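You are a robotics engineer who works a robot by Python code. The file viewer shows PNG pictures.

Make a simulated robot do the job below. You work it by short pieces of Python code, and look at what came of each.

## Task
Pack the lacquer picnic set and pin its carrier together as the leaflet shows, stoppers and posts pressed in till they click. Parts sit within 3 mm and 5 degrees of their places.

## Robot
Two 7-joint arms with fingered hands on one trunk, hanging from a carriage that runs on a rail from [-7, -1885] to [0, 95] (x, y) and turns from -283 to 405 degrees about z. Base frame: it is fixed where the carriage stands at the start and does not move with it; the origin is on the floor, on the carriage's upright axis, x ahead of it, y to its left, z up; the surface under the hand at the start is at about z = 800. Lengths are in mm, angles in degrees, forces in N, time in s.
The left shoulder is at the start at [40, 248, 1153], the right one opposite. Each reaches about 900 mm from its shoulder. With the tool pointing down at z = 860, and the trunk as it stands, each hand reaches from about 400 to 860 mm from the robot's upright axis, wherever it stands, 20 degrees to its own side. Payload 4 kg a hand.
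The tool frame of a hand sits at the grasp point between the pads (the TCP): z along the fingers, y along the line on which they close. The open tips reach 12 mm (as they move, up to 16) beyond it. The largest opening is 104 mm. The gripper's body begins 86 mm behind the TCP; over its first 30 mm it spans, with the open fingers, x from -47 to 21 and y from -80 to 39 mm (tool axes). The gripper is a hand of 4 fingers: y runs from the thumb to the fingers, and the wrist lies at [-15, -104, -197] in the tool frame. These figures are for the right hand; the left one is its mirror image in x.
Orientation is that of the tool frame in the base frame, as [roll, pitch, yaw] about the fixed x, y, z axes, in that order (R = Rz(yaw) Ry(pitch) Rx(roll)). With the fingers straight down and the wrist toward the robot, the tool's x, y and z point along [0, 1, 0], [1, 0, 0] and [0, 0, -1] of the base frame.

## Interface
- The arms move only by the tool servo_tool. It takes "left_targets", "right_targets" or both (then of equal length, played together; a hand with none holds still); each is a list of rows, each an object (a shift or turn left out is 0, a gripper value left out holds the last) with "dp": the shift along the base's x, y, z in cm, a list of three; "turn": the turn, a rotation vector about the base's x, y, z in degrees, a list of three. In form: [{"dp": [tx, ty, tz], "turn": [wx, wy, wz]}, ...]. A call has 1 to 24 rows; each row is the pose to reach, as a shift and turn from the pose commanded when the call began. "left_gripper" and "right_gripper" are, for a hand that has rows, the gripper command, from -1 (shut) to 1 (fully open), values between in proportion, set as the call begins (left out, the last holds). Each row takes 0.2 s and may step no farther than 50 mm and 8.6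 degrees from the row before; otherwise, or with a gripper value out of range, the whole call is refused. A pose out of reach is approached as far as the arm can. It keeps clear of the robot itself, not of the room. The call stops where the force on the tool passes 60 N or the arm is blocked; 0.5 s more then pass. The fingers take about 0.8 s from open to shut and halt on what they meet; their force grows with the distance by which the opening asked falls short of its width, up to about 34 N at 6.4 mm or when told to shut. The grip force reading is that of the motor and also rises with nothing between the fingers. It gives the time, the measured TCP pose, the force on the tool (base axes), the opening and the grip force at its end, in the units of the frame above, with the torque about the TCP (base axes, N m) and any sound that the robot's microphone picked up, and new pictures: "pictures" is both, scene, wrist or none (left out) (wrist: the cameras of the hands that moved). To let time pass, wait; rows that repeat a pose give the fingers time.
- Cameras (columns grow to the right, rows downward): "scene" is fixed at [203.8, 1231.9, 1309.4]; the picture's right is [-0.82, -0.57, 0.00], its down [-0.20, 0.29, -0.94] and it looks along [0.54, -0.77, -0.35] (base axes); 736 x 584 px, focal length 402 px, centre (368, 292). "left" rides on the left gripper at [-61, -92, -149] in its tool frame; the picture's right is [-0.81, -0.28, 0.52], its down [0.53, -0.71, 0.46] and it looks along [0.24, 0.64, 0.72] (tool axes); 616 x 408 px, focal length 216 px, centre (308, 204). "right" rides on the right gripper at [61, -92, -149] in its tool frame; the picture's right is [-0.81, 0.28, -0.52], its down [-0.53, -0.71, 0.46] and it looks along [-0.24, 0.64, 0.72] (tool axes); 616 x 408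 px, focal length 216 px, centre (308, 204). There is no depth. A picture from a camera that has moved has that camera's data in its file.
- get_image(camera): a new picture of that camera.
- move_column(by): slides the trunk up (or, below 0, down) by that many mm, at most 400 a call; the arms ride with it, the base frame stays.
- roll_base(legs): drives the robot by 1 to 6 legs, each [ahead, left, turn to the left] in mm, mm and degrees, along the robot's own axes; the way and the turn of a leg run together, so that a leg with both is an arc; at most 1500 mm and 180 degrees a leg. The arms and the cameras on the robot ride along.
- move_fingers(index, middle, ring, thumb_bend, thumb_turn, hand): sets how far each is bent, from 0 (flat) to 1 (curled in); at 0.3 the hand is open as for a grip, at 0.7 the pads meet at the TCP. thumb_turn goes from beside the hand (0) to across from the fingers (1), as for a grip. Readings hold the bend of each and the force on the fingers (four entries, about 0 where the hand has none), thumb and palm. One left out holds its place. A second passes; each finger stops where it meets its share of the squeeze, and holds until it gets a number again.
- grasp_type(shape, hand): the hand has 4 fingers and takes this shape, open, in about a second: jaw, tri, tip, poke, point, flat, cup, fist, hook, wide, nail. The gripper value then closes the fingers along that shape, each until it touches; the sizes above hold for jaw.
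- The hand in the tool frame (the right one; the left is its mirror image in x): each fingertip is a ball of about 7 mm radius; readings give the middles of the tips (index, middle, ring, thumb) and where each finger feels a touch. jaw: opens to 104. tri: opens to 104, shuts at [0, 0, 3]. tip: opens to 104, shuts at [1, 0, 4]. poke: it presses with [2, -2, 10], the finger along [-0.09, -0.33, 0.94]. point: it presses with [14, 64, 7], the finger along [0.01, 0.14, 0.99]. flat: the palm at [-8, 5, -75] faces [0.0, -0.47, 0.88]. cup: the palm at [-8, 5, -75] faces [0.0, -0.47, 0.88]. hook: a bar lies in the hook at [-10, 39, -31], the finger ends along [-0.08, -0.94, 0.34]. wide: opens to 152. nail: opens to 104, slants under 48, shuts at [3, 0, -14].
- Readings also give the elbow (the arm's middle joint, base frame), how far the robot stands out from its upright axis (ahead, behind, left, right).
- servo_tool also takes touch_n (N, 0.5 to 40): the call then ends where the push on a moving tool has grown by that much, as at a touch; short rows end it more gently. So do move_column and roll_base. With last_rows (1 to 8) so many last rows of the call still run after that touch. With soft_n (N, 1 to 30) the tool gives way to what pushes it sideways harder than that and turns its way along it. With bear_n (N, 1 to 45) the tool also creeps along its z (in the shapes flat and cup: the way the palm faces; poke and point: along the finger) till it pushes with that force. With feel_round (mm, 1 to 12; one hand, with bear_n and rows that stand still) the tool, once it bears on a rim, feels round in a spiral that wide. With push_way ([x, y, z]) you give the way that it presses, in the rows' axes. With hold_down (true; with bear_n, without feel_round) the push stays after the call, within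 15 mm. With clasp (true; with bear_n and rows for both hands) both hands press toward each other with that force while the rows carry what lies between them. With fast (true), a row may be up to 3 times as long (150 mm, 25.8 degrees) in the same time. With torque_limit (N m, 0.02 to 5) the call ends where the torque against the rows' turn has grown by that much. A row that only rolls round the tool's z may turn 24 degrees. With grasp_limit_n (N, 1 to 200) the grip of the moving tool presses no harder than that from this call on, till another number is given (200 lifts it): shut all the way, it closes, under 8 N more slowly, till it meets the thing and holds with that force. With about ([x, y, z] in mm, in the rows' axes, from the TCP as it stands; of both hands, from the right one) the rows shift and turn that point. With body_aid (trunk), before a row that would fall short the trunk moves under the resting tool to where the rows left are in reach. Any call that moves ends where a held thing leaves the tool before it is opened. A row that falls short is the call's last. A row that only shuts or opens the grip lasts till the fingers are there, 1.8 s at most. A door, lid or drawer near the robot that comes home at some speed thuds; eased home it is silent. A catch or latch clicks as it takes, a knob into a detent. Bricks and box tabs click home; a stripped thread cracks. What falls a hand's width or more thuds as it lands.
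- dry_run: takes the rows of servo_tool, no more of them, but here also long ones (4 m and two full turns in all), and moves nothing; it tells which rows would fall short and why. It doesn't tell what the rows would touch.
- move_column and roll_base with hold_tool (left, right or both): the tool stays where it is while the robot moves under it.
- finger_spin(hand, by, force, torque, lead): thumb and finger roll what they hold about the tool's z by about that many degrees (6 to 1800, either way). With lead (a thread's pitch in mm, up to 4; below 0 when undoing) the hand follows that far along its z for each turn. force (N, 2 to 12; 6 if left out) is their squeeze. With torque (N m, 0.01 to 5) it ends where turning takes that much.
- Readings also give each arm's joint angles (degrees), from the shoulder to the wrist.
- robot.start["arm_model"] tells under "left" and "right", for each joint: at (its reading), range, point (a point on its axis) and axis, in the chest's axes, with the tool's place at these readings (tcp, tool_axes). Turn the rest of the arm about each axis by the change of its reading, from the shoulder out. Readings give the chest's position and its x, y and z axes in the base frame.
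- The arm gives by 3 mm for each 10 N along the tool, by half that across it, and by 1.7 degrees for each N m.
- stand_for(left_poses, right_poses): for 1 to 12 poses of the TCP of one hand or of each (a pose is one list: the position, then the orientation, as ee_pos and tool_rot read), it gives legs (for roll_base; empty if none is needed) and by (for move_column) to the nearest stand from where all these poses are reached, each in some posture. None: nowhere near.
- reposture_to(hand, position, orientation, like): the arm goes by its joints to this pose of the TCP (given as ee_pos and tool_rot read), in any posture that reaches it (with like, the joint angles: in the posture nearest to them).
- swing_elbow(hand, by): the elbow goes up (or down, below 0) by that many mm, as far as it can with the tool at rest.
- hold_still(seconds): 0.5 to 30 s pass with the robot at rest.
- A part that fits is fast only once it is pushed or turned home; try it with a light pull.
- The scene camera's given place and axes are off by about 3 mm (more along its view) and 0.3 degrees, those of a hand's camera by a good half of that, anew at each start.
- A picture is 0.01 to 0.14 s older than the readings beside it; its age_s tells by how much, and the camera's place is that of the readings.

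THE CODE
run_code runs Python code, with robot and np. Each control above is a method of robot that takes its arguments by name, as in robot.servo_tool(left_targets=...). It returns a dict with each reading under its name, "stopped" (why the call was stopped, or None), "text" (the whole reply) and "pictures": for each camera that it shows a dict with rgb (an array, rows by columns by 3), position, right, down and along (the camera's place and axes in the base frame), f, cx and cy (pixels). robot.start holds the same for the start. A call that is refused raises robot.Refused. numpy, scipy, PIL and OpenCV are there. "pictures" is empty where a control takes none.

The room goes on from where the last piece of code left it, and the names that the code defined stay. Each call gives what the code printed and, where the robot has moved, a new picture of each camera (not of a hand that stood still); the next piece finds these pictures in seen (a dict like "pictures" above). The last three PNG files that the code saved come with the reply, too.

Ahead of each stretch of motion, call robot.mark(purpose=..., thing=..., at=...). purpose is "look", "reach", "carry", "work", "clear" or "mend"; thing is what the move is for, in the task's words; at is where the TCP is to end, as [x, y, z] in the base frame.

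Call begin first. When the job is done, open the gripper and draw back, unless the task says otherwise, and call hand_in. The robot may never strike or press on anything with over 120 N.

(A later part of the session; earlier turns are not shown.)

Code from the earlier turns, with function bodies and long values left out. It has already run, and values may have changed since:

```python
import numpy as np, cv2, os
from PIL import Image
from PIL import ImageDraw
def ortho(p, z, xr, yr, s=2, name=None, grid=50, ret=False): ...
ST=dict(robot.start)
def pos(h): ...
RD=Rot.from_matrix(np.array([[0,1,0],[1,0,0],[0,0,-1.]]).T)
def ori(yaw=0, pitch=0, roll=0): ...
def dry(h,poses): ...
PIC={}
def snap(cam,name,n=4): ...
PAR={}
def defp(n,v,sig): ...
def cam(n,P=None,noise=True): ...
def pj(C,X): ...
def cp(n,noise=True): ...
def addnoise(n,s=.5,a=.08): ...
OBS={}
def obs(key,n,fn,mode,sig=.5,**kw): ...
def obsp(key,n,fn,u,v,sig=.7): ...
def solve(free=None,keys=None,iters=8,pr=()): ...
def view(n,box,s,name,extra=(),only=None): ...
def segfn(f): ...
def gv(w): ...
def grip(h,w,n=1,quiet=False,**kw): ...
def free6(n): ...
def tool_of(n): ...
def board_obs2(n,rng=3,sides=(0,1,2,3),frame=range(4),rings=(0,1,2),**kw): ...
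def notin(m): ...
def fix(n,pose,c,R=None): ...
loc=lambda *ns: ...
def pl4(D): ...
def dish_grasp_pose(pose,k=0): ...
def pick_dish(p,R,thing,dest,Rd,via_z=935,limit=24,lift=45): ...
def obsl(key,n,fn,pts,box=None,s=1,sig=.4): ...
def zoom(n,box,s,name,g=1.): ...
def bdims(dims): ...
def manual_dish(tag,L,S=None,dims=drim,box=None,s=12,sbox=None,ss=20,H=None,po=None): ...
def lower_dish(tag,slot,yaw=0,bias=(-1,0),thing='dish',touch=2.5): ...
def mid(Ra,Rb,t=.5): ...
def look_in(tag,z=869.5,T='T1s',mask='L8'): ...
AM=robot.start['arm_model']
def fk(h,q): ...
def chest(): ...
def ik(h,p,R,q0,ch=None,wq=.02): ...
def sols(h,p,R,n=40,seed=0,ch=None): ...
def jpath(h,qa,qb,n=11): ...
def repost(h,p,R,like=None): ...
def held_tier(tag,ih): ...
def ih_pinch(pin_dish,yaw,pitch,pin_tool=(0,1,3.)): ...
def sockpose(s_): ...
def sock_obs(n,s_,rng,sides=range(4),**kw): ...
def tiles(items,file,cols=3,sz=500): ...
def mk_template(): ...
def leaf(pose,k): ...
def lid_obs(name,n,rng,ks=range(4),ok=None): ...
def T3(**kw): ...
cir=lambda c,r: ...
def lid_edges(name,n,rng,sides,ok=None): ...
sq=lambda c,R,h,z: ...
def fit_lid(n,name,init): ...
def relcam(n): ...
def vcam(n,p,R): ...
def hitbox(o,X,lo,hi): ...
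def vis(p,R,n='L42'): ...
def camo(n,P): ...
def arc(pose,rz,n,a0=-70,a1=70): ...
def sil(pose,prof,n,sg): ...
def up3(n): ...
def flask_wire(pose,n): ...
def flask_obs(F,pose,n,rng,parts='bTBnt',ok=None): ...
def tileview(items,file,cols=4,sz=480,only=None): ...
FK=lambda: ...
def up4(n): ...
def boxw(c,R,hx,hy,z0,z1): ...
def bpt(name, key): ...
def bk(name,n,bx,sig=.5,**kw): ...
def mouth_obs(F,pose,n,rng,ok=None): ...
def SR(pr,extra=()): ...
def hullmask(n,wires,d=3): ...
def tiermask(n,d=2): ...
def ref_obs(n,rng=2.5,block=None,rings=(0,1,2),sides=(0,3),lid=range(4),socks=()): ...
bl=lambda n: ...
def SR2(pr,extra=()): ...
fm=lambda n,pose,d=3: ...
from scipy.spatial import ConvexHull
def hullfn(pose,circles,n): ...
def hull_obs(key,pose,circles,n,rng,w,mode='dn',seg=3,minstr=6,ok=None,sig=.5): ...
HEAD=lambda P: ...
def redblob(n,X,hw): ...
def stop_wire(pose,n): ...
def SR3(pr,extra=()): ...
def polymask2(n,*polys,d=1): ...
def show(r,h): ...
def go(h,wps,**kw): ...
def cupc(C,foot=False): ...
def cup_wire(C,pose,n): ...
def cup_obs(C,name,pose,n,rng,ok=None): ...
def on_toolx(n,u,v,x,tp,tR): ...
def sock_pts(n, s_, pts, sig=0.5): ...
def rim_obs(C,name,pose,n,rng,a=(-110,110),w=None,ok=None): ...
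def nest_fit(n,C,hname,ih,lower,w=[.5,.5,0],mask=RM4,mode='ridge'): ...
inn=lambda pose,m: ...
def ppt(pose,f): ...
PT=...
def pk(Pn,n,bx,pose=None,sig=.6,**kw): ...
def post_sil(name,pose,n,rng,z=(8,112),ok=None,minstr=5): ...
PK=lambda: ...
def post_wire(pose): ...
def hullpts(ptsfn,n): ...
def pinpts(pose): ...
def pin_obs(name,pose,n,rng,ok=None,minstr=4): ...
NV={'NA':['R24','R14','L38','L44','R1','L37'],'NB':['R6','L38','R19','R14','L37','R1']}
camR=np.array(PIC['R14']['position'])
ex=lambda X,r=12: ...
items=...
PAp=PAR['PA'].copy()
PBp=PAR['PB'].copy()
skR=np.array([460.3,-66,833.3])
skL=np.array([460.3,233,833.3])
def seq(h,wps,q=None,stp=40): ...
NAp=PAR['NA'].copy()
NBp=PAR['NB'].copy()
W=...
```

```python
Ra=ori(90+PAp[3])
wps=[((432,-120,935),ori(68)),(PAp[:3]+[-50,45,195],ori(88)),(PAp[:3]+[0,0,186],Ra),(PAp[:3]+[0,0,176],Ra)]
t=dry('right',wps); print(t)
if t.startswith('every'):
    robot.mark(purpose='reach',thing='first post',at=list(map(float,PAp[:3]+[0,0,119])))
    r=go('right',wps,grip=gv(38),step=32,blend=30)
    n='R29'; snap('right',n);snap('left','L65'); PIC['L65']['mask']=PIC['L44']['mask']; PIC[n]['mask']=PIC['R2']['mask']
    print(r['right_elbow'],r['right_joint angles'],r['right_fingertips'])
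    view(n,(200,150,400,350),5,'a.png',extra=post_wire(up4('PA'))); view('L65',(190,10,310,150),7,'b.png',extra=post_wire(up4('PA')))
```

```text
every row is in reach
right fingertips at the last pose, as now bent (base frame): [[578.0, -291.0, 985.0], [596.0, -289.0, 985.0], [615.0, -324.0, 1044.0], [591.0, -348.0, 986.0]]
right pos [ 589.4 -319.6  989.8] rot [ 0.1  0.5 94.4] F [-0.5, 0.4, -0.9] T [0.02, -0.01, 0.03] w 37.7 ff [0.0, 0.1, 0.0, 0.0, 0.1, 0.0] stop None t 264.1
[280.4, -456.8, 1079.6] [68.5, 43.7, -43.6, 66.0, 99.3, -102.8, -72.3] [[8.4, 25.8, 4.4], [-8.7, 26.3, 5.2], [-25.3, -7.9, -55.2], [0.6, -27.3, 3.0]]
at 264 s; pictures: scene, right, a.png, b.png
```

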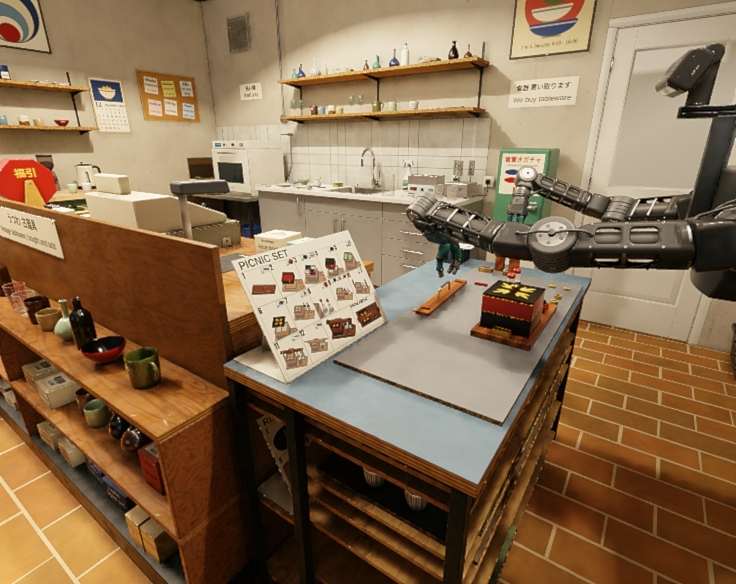

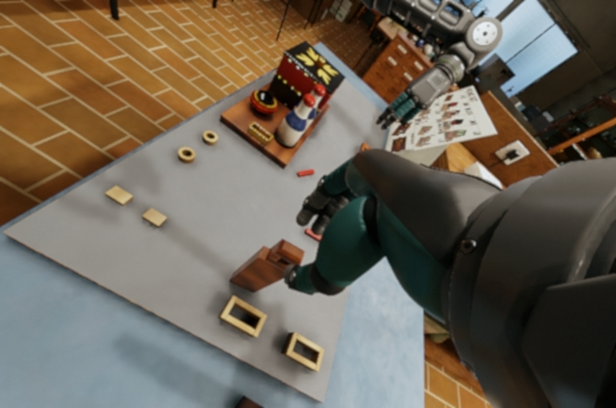

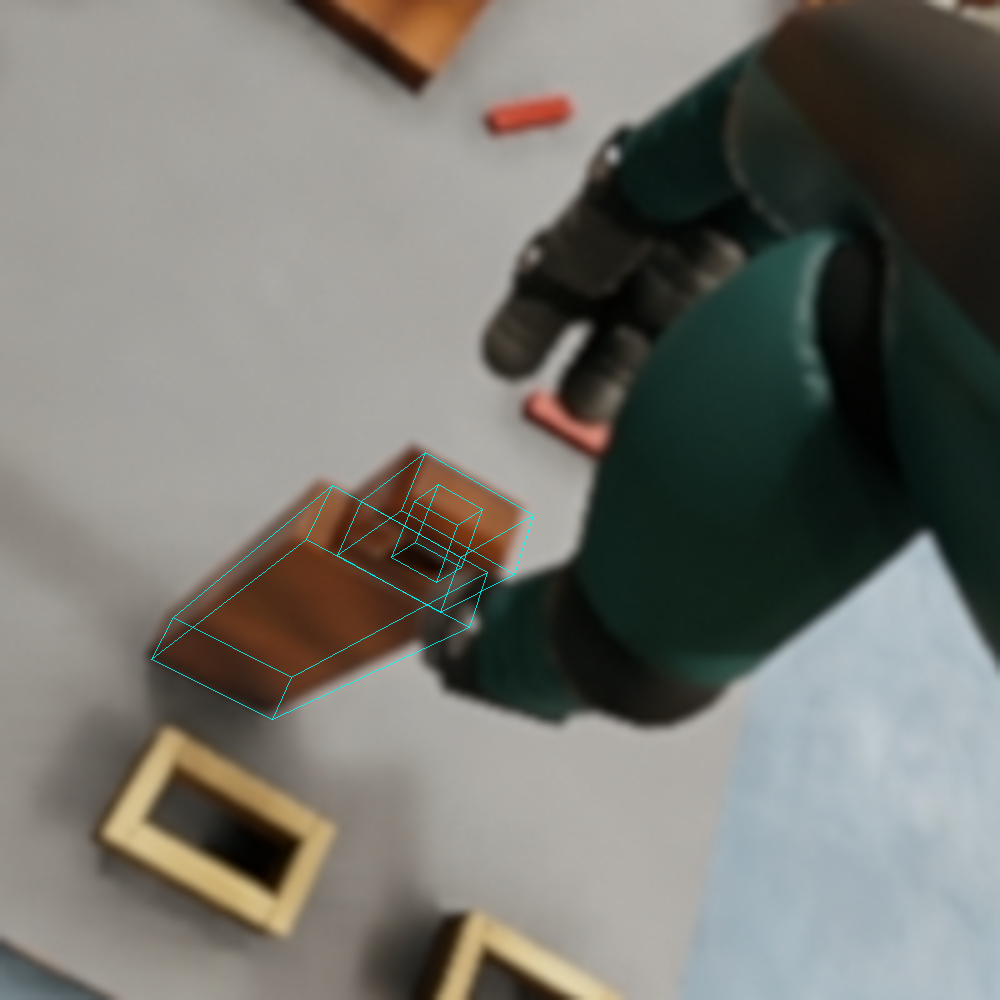

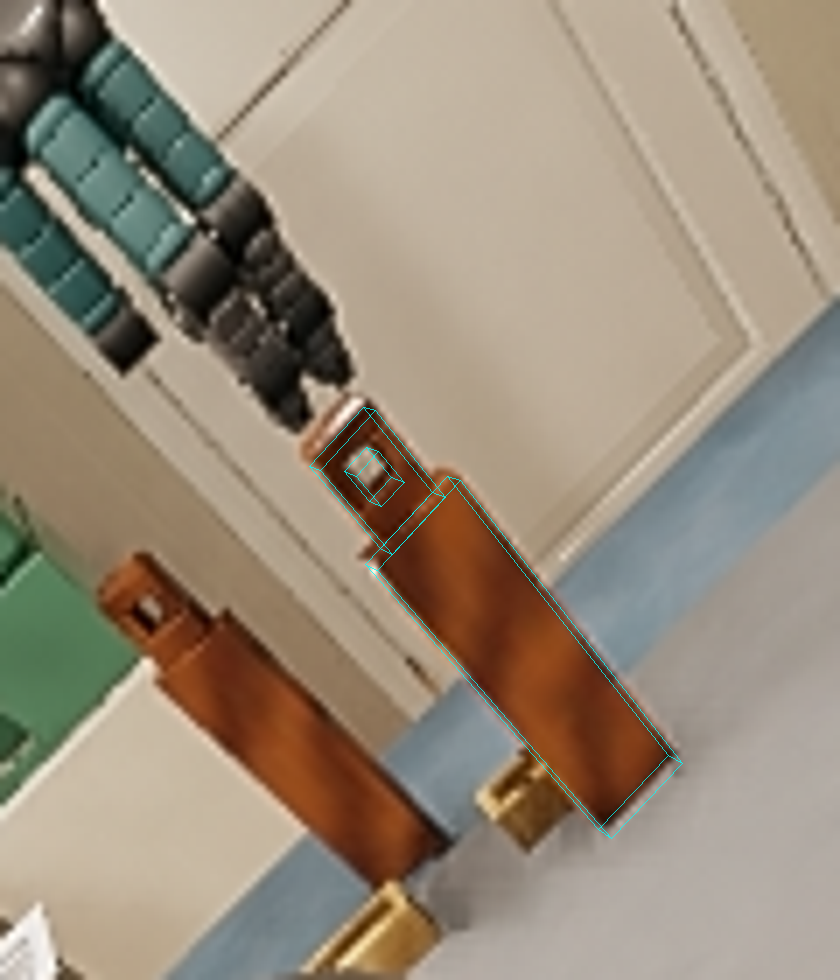

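```python
PT.update({'bfb':lambda q,h:(q[0],-q[1],0),'sfb':lambda q,h:(q[0],-q[1],q[2]),'cfb':lambda q,h:(q[3],-q[1],q[5]-h[2])})
n='R29'
pk('PA',n,(200,150,5,0,0),bnb=(151,657),bfb=(268,710),sn=(321,478),cn=(413,443),cf=(526,506))
post_sil('PA',up4('PA'),n,3)
for F in ('FB',): flask_obs('H'+F,up3(F),n,2,parts='TB')
solve(free=loc('PA',n),keys=[k for k in OBS if k[0][:2]=='PA' or k[1]==n],pr=['PA','n_'+n])
view(n,(200,150,400,350),5,'a.png',extra=post_wire(up4('PA')))
PAp=PAR['PA'].copy(); Ra=ori(90+PAp[3])
pg=np.r_[PAp[:2],813.3+114]-Ra.apply([0,-0.3,3.6])-PAR['n_'+n][:3]; print(pg)
r=go('right',[(pg+[0,0,40],Ra),(pg,Ra)],step=14,touch_n=2,blend=10)
print(pos('right')-pg)
snap('right','R30'); PIC['R30']['mask']=PIC['R2']['mask']; addnoise('R30')
view('R30',(220,170,380,330),6,'b.png',extra=post_wire(up4('PA')))
```

```text
PA [ 588.59 -316.38  813.91    6.05] +- [0.23 0.24 0.16 0.76]
n_R29 [ 1.47 -0.28  0.22 -0.02 -0.03 -0.02] +- [0.29 0.34 0.39 0.06 0.07 0.07]
bad [('PAlnb', 'R19', 0.9, 1.1), ('PAsn', 'L49', 0.26, 1.27), ('PAbf', 'L63', 1.24, 1.24), ('PAbn', 'L63', 1.14, 1.17), ('PAsf', 'R1', -1.82, 1.82), ('PAsn', 'R1', -1.82, 1.87)]
[ 587.1 -315.8  930.7]
right pos [ 586.7 -314.2  930.1] rot [-0.1 -0.2 96. ] F [0.3, 0.1, 0.9] T [0.0, -0.05, -0.02] w 37.7 ff [0.1, 0.0, 0.0, 0.0, 0.0, 0.0] stop None t 266.8
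[-0.4  1.6 -0.6]
at 267 s; pictures: scene, right, a.png, b.png
```

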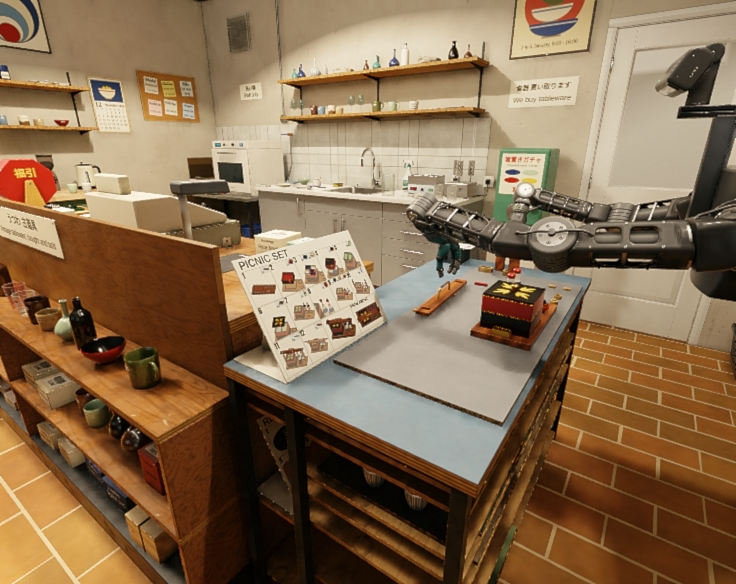

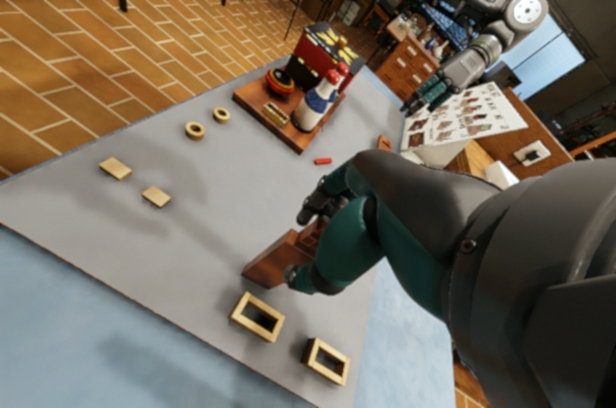

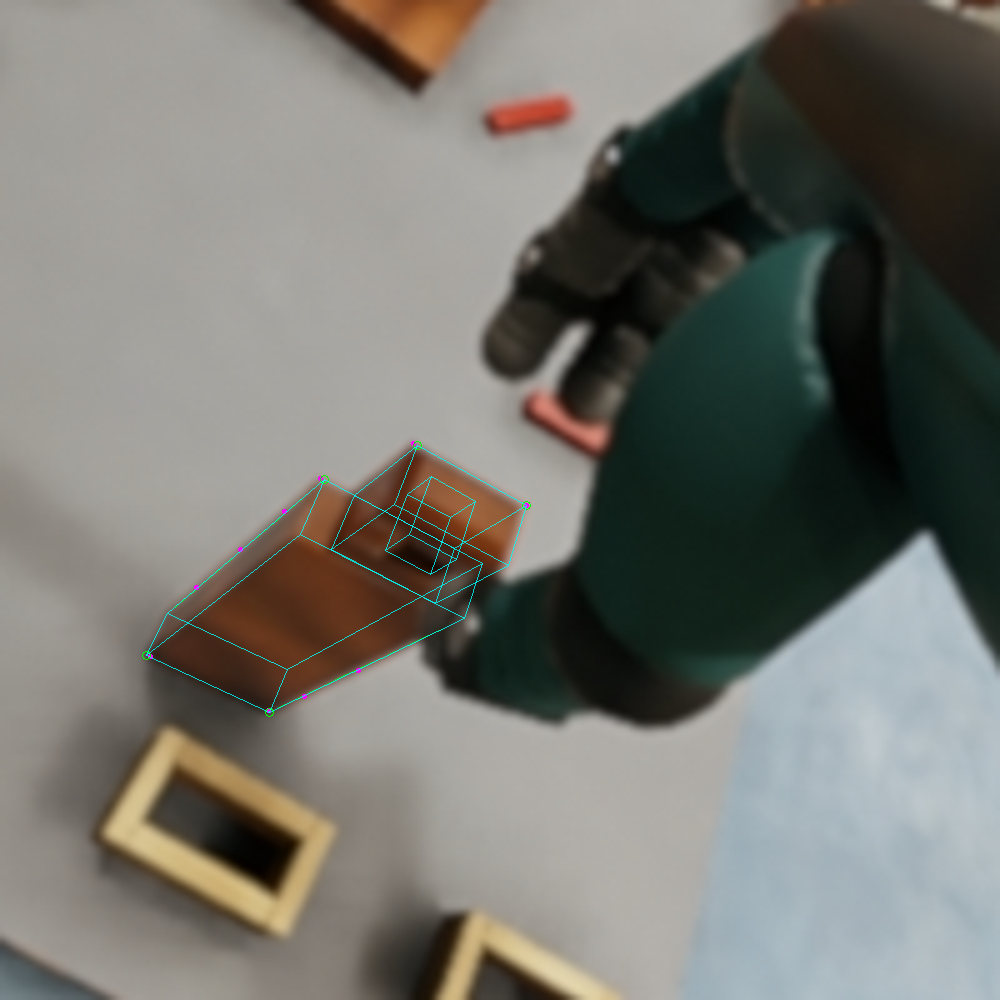

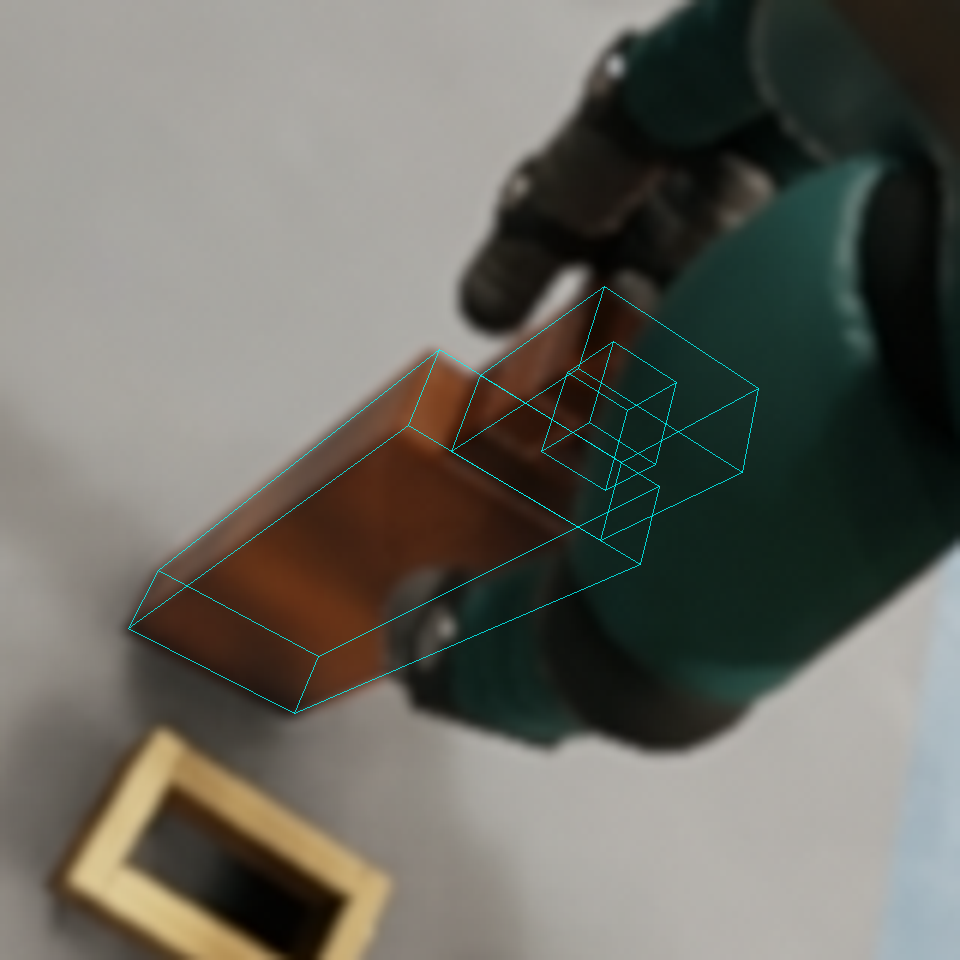

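```python
r=grip('right',0,grasp_limit_n=14)
snap('right','R31')
ff=r['right_finger forces']
if min(ff[0],ff[1],ff[4])>1.:
    p0=pos('right'); dz=p0[2]-813.3; Rq=ori(90); hov=skR+[-1,1.0,dz+15+7]
    robot.mark(purpose='carry',thing='first post',at=list(map(float,skR+[0,0,dz])))
    r=go('right',[(p0+[0,2,52],Ra),(hov+[8,-18,14],Rq),(hov,Rq)],step=26,blend=30)
snap('right','R32');snap('left','L66')
A=[PIC[k]['rgb'][190:330,210:350] for k in ('R31','R32')]
Image.fromarray((255*(np.hstack(A)/255.)**.8).astype(np.uint8)).resize((140*2*7,140*7),Image.BICUBIC).save('a.png'); zoom('L66',(290,0,420,140),8,'b.png')
```

```text
right pos [ 586.6 -314.9  931.1] rot [-0.1 -0.3 96. ] F [-1.2, 0.3, 0.5] T [0.02, 0.03, -0.01] w 6.0 ff [6.4, 3.8, 0.0, 0.1, 10.1, 0.1] stop None t 268.5
   > left_mean force: [0.12, 0.0, 0.23]
   > right_mean force: [0.1, 0.1, 0.35]
   > right_touch: [[9.3, 2.5, 5.0], [-8.8, 4.1, 3.8], -, [0.3, -10.6, 3.1]]
   tips [[10.2, 7.1, 4.9], [-9.2, 9.1, 4.5], [-25.6, -6.9, -57.0], [-0.3, -16.0, 2.7]] gf 13.5
right pos [459.3 -63.8 973.6] rot [ 0.1 -0.2 90.2] F [0.1, 0.2, -0.2] T [0.04, 0.0, -0.01] w 4.8 ff [9.9, 5.7, 0.1, 0.1, 15.5, 0.0] stop None t 271.8
   > right_touch: [[8.3, 2.1, 5.3], [-10.2, 4.3, 3.6], -, [-0.8, -10.5, 3.5]]
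at 272 s; pictures: scene, right, a.png, b.png
```

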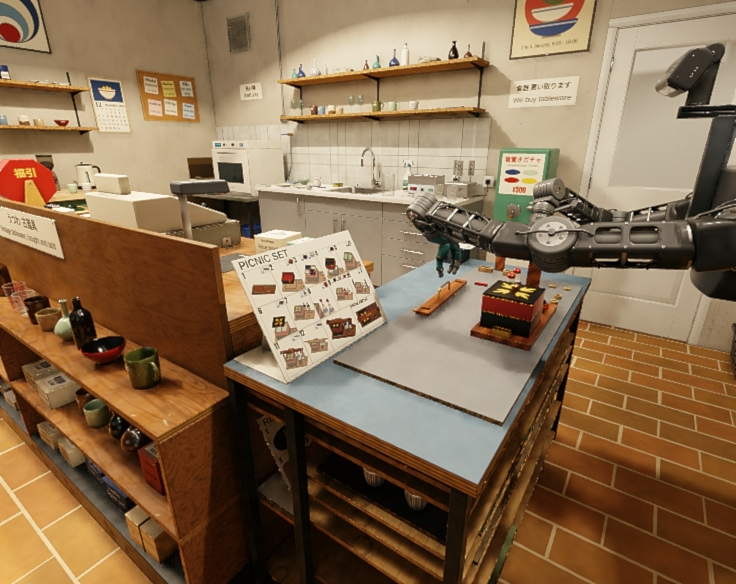

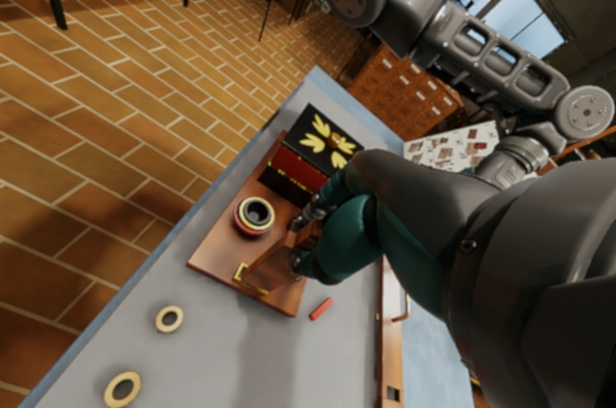

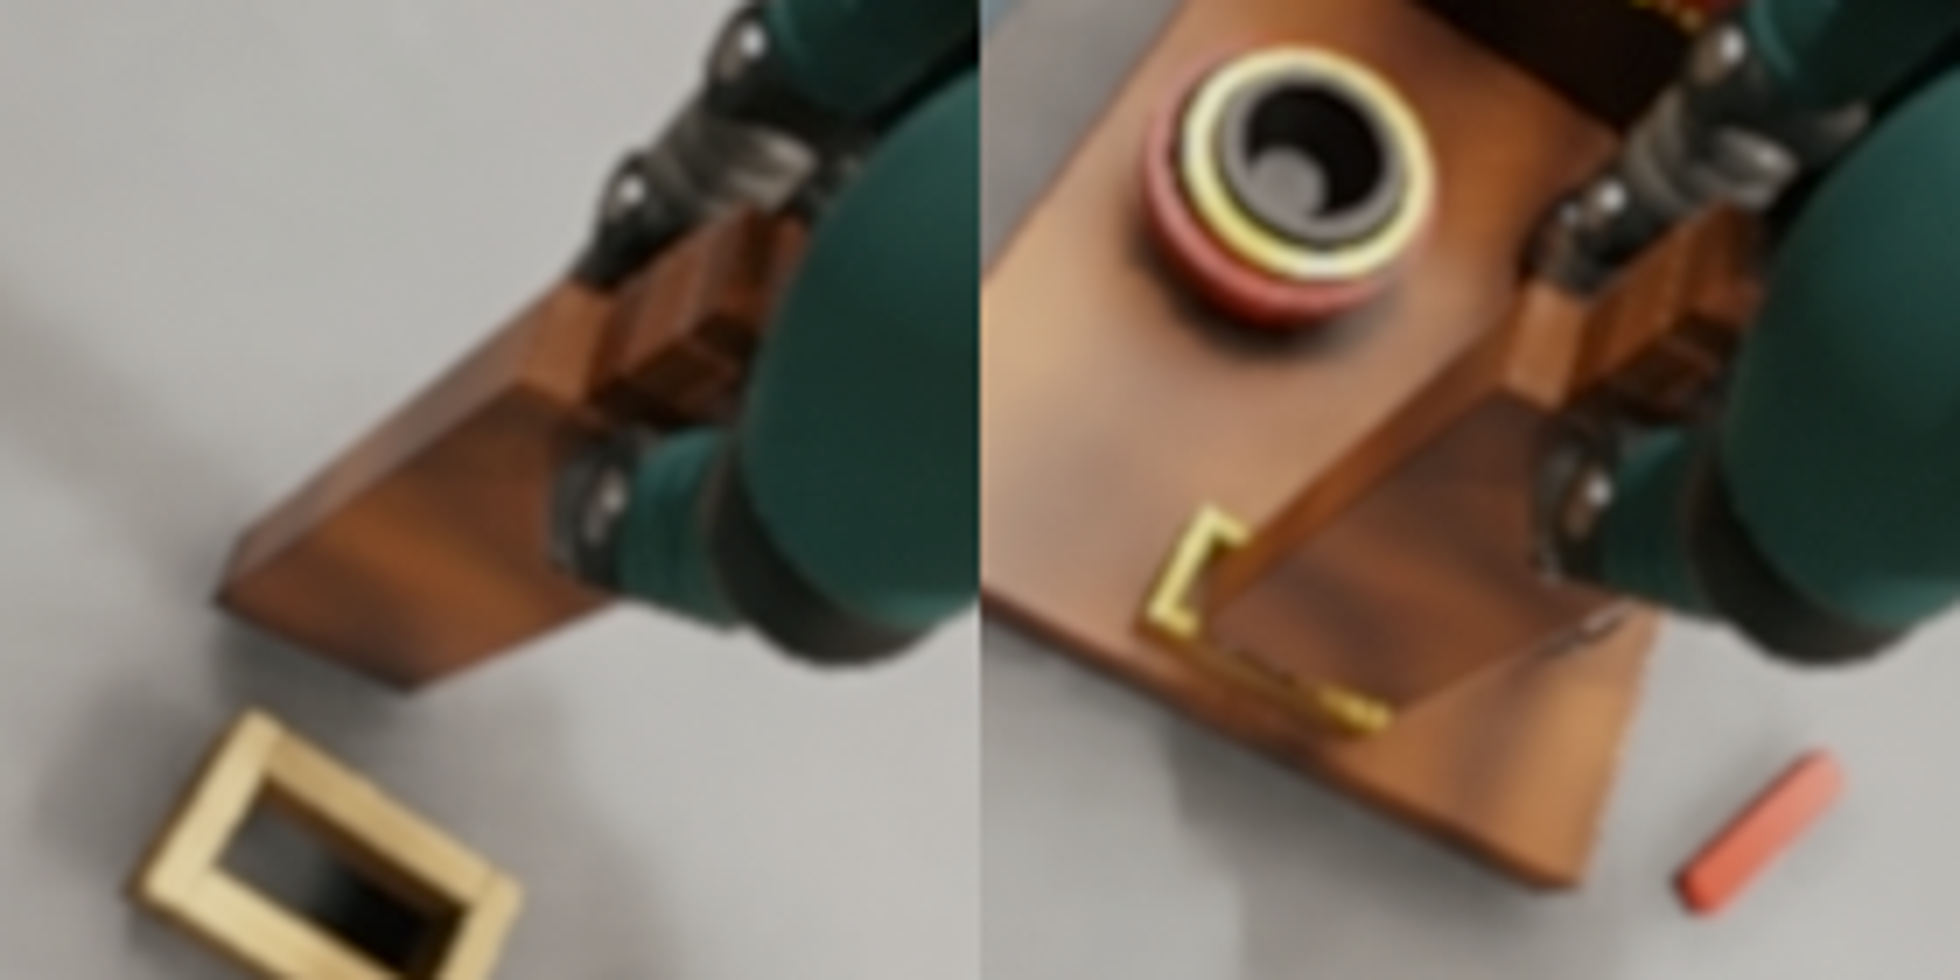

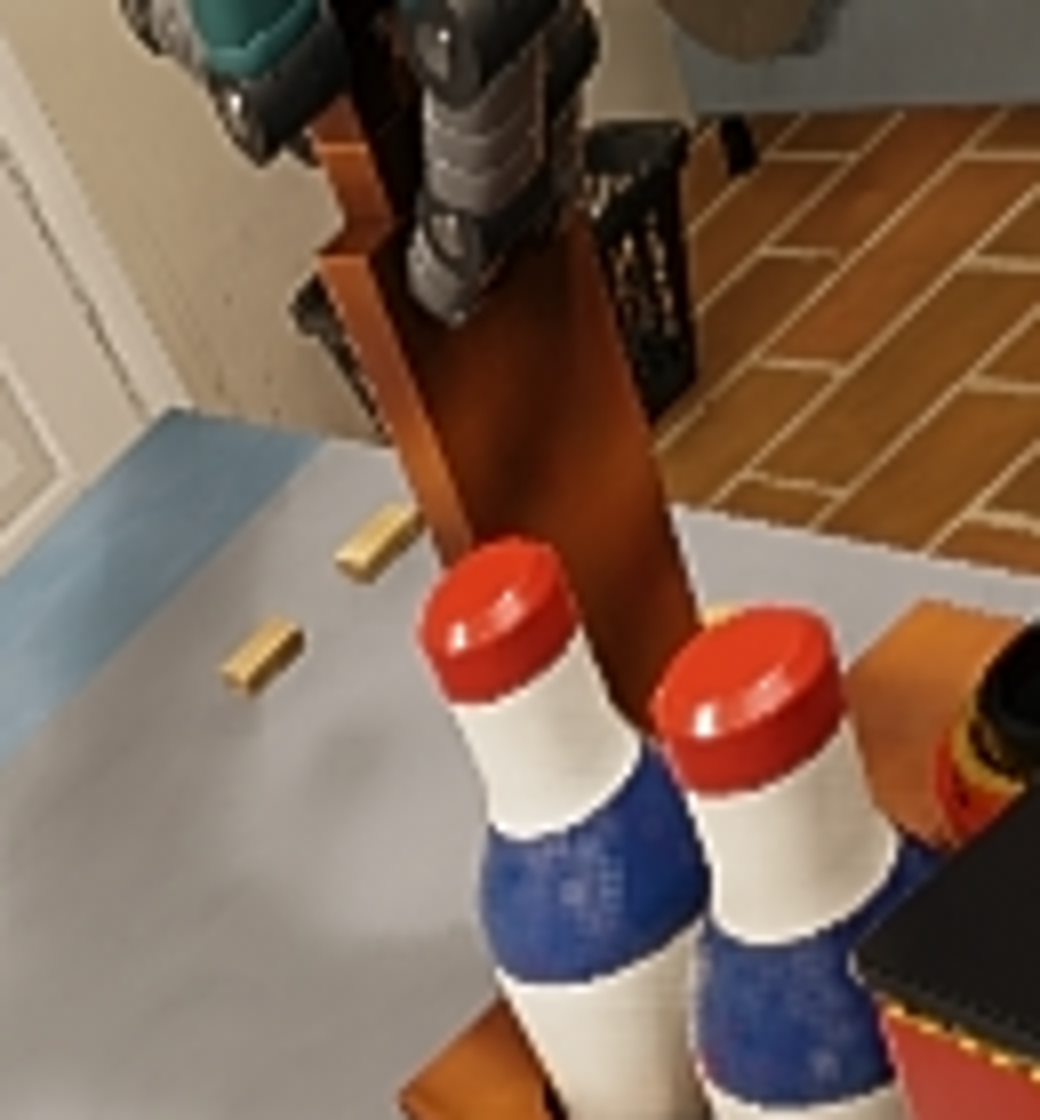

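```python
n='R32'; PIC[n]['mask']=PIC['R4']['mask']; addnoise(n); addnoise('L66')
polymask2('L66',[(290,0),(366,0),(364,26),(347,42),(340,34),(336,12),(322,22),(290,22)],d=1); PIC['L66']['mask']|=PIC['L44']['mask']
ref_obs('L66',2,block=fm('L66',up3('FA'))|fm('L66',up3('FB')),sides=(),rings=(0,1))
flask_obs('HFB',up3('FB'),'L66',2,parts='TB',ok=notin(fm('L66',up3('FA'),2)))
lid_obs('LIDs',n,2.5,ks=[1,2]); board_obs2(n,rng=2.5,sides=(2,),frame=[],rings=())
bk('BAR',n,(0,0,1,0,0),sig=.8) 
for N in ('NA',): pin_obs(N,up4(N),n,2)
solve(free=loc(n,'L66'),keys=[k for k in OBS if k[1] in(n,'L66')],pr=['n_'+n,'n_L66'])
tp,tR=tool_of(n)
defp('HP1',np.r_[tp+tR.apply([0,-3.3,dz]),0,0,-5],[5,6,1,3,4,6]); hp1=free6('HP1')
pk('HP1',n,(210,190,7,980,0),pose=hp1,sn=(1530,282),snb=(1502,386),rnb=(1560,408),rn=(1590,302),bfb=(1398,712))
pk('HP1','L66',(290,0,8,0,0),pose=hp1,sig=.4,sf=(364,257),sfb=(319,258))
HK=lambda nm:[k for k in OBS if k[0].startswith(nm)]
solve(free=loc('HP1'),keys=HK('HP1'),pr=['HP1'])
def post_edge(name,pose,n,a,b,z,rng,ok=None,minstr=3,mode='edge',**kw):
    fn=segfn(lambda P:[pose(P)[0]+pose(P)[1]@np.array([a*P['post'][0],b*P['post'][1],zz]) for zz in z])
    obs(f'{name}e{a}{b}',n,fn,mode,rng=rng,seg=7,minstr=minstr,ok=ok,sig=.5,**kw)
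fb=notin(fm('L66',up3('FA'),3)|fm('L66',up3('FB'),3))
for rng in (3,1.5):
    for a,b in [(1,1),(1,-1),(-1,1)]: post_edge('HP1',hp1,'L66',a,b,(20,112),rng,ok=fb)
    for a,b in [(-1,1),(-1,-1),(1,-1)]: post_edge('HP1',hp1,n,a,b,(12,112),rng,minstr=2)
    solve(free=loc('HP1'),keys=HK('HP1'),pr=['HP1'])
def sock_wire(s_):
    c,R=sockpose(s_)(PAR); k=PAR['sk']; return boxw(c,R,k[1],k[2],k[4],k[4])[:1]+boxw(c,R,k[1]+k[3],k[2]+k[3],0,k[4])[1:2]
view(n,(222,215,322,315),10,'a.png',extra=post_wire(hp1)[:6]+sock_wire(-1),only='HP'); view('L66',(310,0,400,110),9,'b.png',extra=post_wire(hp1),only='HP')
```

```text
n_R32 [ 0.09 -0.04 -0.22 -0.02  0.01  0.06] +- [0.25 0.31 0.27 0.07 0.07 0.06]
n_L66 [-0.09  1.12 -0.94  0.1  -0.06 -0.04] +- [0.27 0.23 0.33 0.06 0.07 0.05]
bad [('LIDsleaf1', 'L66', 0.12, 1.8)]
HP1 [462.64 -68.49 855.54  -0.09  -1.37   1.97] +- [0.77 0.82 0.31 0.44 0.35 1.09]
bad [('HP1sn', 'R32', 0.98, 1.0), ('HP1rn', 'R32', 0.88, 1.36)]
HP1 [463.09 -68.58 855.48  -0.22  -1.61   2.09] +- [0.45 0.65 0.29 0.33 0.23 0.58]
bad [('HP1rn', 'R32', 0.76, 1.29), ('HP1e1-1', 'L66', 0.99, 1.33), ('HP1e-1-1', 'R32', -0.17, 0.83)]
HP1 [463.   -68.39 855.48  -0.1   -1.55   1.94] +- [0.45 0.64 0.29 0.33 0.23 0.57]
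bad [('HP1rn', 'R32', 0.82, 1.31), ('HP1e-1-1', 'R32', -0.11, 0.84)]
at 272 s; pictures: a.png, b.png
```

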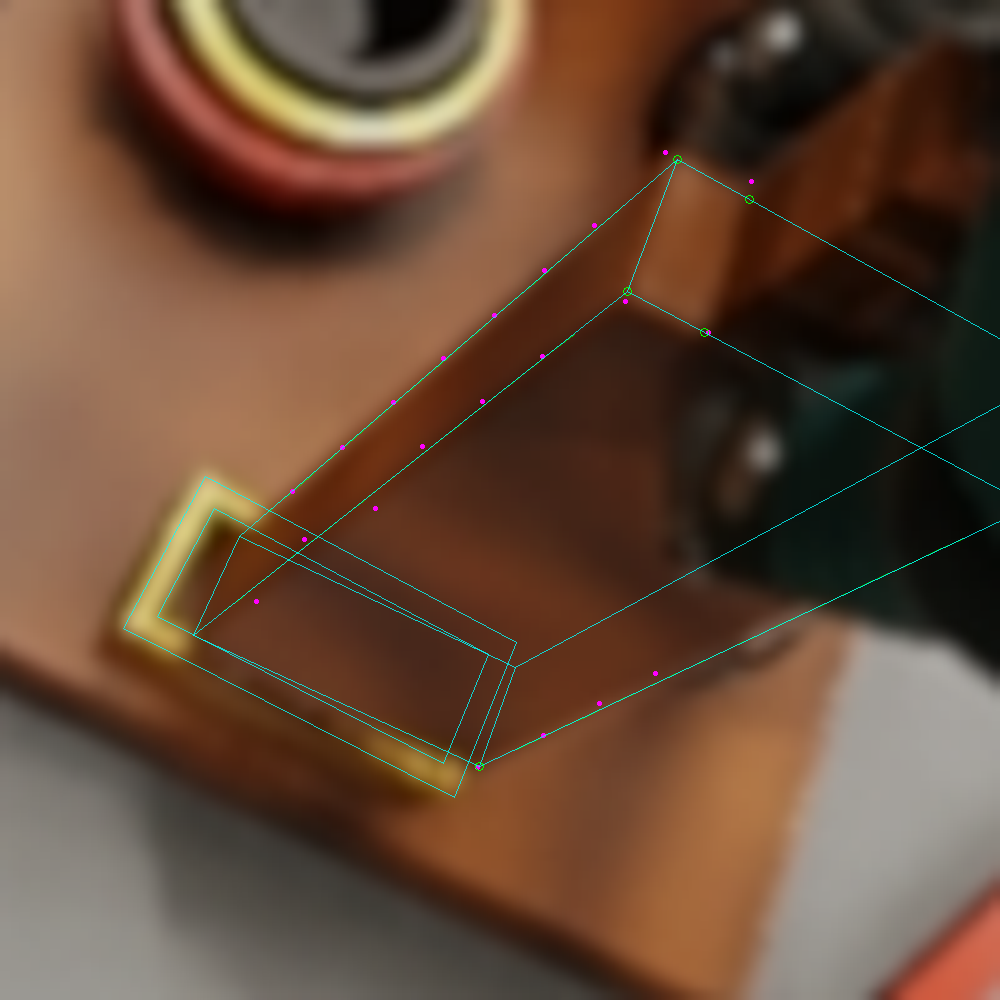

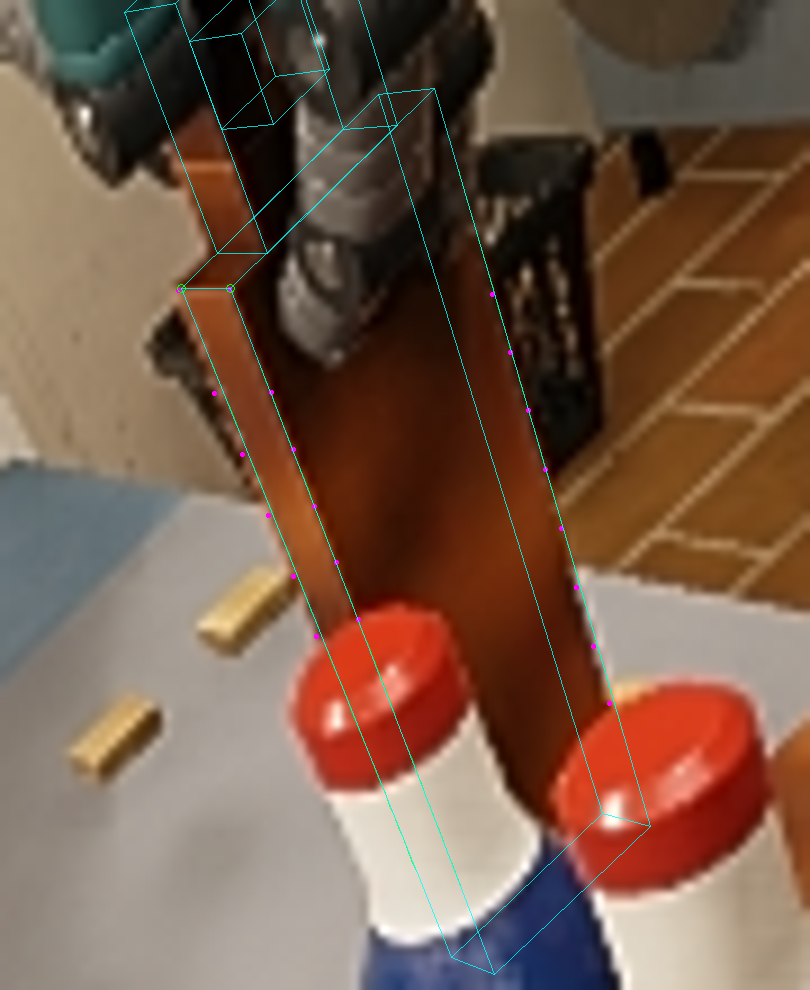

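```python
p,Rt=fix('R32',hp1,skR,None); print(p,(Rt*RD.inv()).as_rotvec(degrees=True),pos('right'))
r=go('right',[(p+[0,0,20],Rt),(p+[0,0,16.5],Rt),(p+[0,0,1],Rt)],step=3,touch_n=2.5,blend=1)
print(pos('right')-p)
snap('right','R33'); zoom('R33',(222,215,322,315),10,'a.png',g=.8)
```

```text
[459.9 -61.5 951.5] [ 1.4  0.9 88.3] [459.3 -63.8 973.6]
right pos [459.7 -62.  966.8] rot [ 1.2  1.  88.4] F [0.1, 0.2, 0.9] T [-0.01, 0.03, 0.0] w 5.3 ff [10.5, 5.5, 0.0, 0.1, 15.9, 0.1] stop stopped in row 5 (right hand): the force on the tool changed by as much as was asked; the commanded pose now lies on the row's line, as far along as the tool got t 273.4
   > right_touch: [[9.3, 2.0, 4.1], [-9.2, 3.3, 4.1], -, [0.6, -11.0, 3.0]]
[-0.2 -0.5 15.3]
at 273 s; pictures: scene, right, a.png
```

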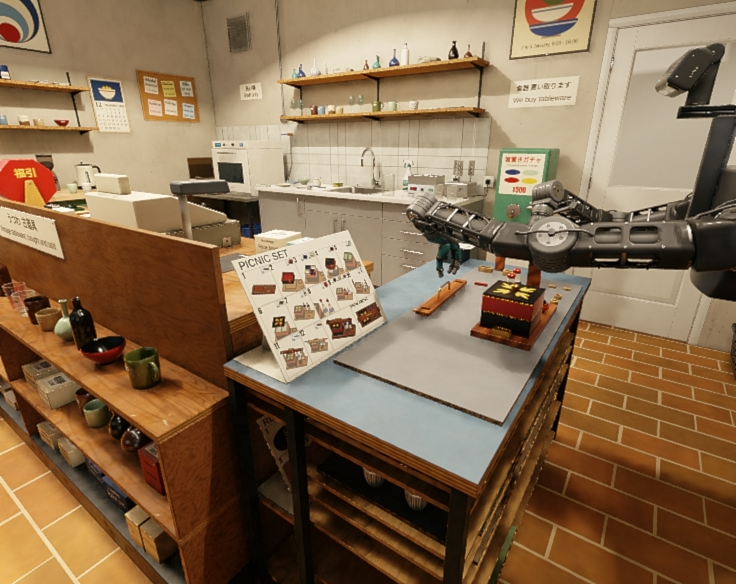

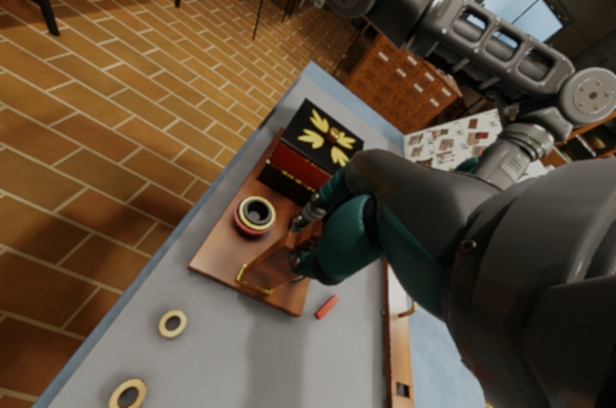

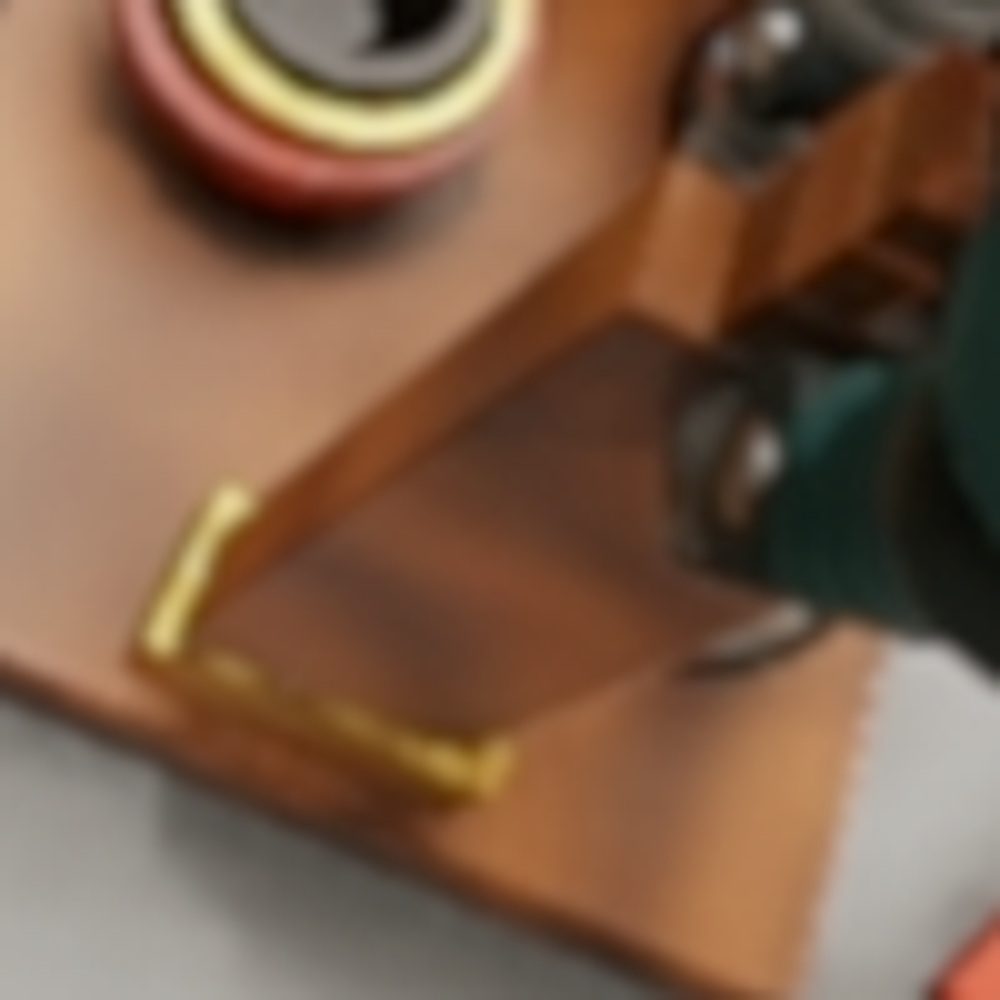

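```python
n='R33'; snap('right',n,8); PIC[n]['mask']=PIC['R4']['mask']; addnoise(n); snap('left','L67'); PIC['L67']['mask']=PIC['L66']['mask']
lid_obs('LIDs',n,2.5,ks=[1,2]); board_obs2(n,rng=2.5,sides=(2,),frame=[],rings=()); pin_obs('NA',up4('NA'),n,2)
solve(free=loc(n),keys=[k for k in OBS if k[1]==n],pr=['n_'+n])
def rect_img(n,z,xr,yr,s,g=.8):
    q=cp(n); q['rgb']=(255*(q['rgb']/255.)**g).astype(np.uint8); return ortho(q,z,xr,yr,s,grid=0)
xr,yr,s=(428,494),(-86,-44),14
ims=[]
for m in ('R33','R32','R7'):
    I=rect_img(m,848.3,xr,yr,s); d=ImageDraw.Draw(I,'RGBA')
    for Ln in sock_wire(-1): d.line([((yr[1]-y)*s,(xr[1]-x)*s) for x,y,_ in Ln],fill=(0,255,255,160))
    ims.append(np.array(I))
Image.fromarray(np.hstack(ims)).save('a.png')
```

```text
n_R33 [-0.11 -0.06 -0.51 -0.02  0.04  0.05] +- [0.24 0.31 0.27 0.07 0.07 0.06]
bad []
at 273 s; pictures: a.png
```

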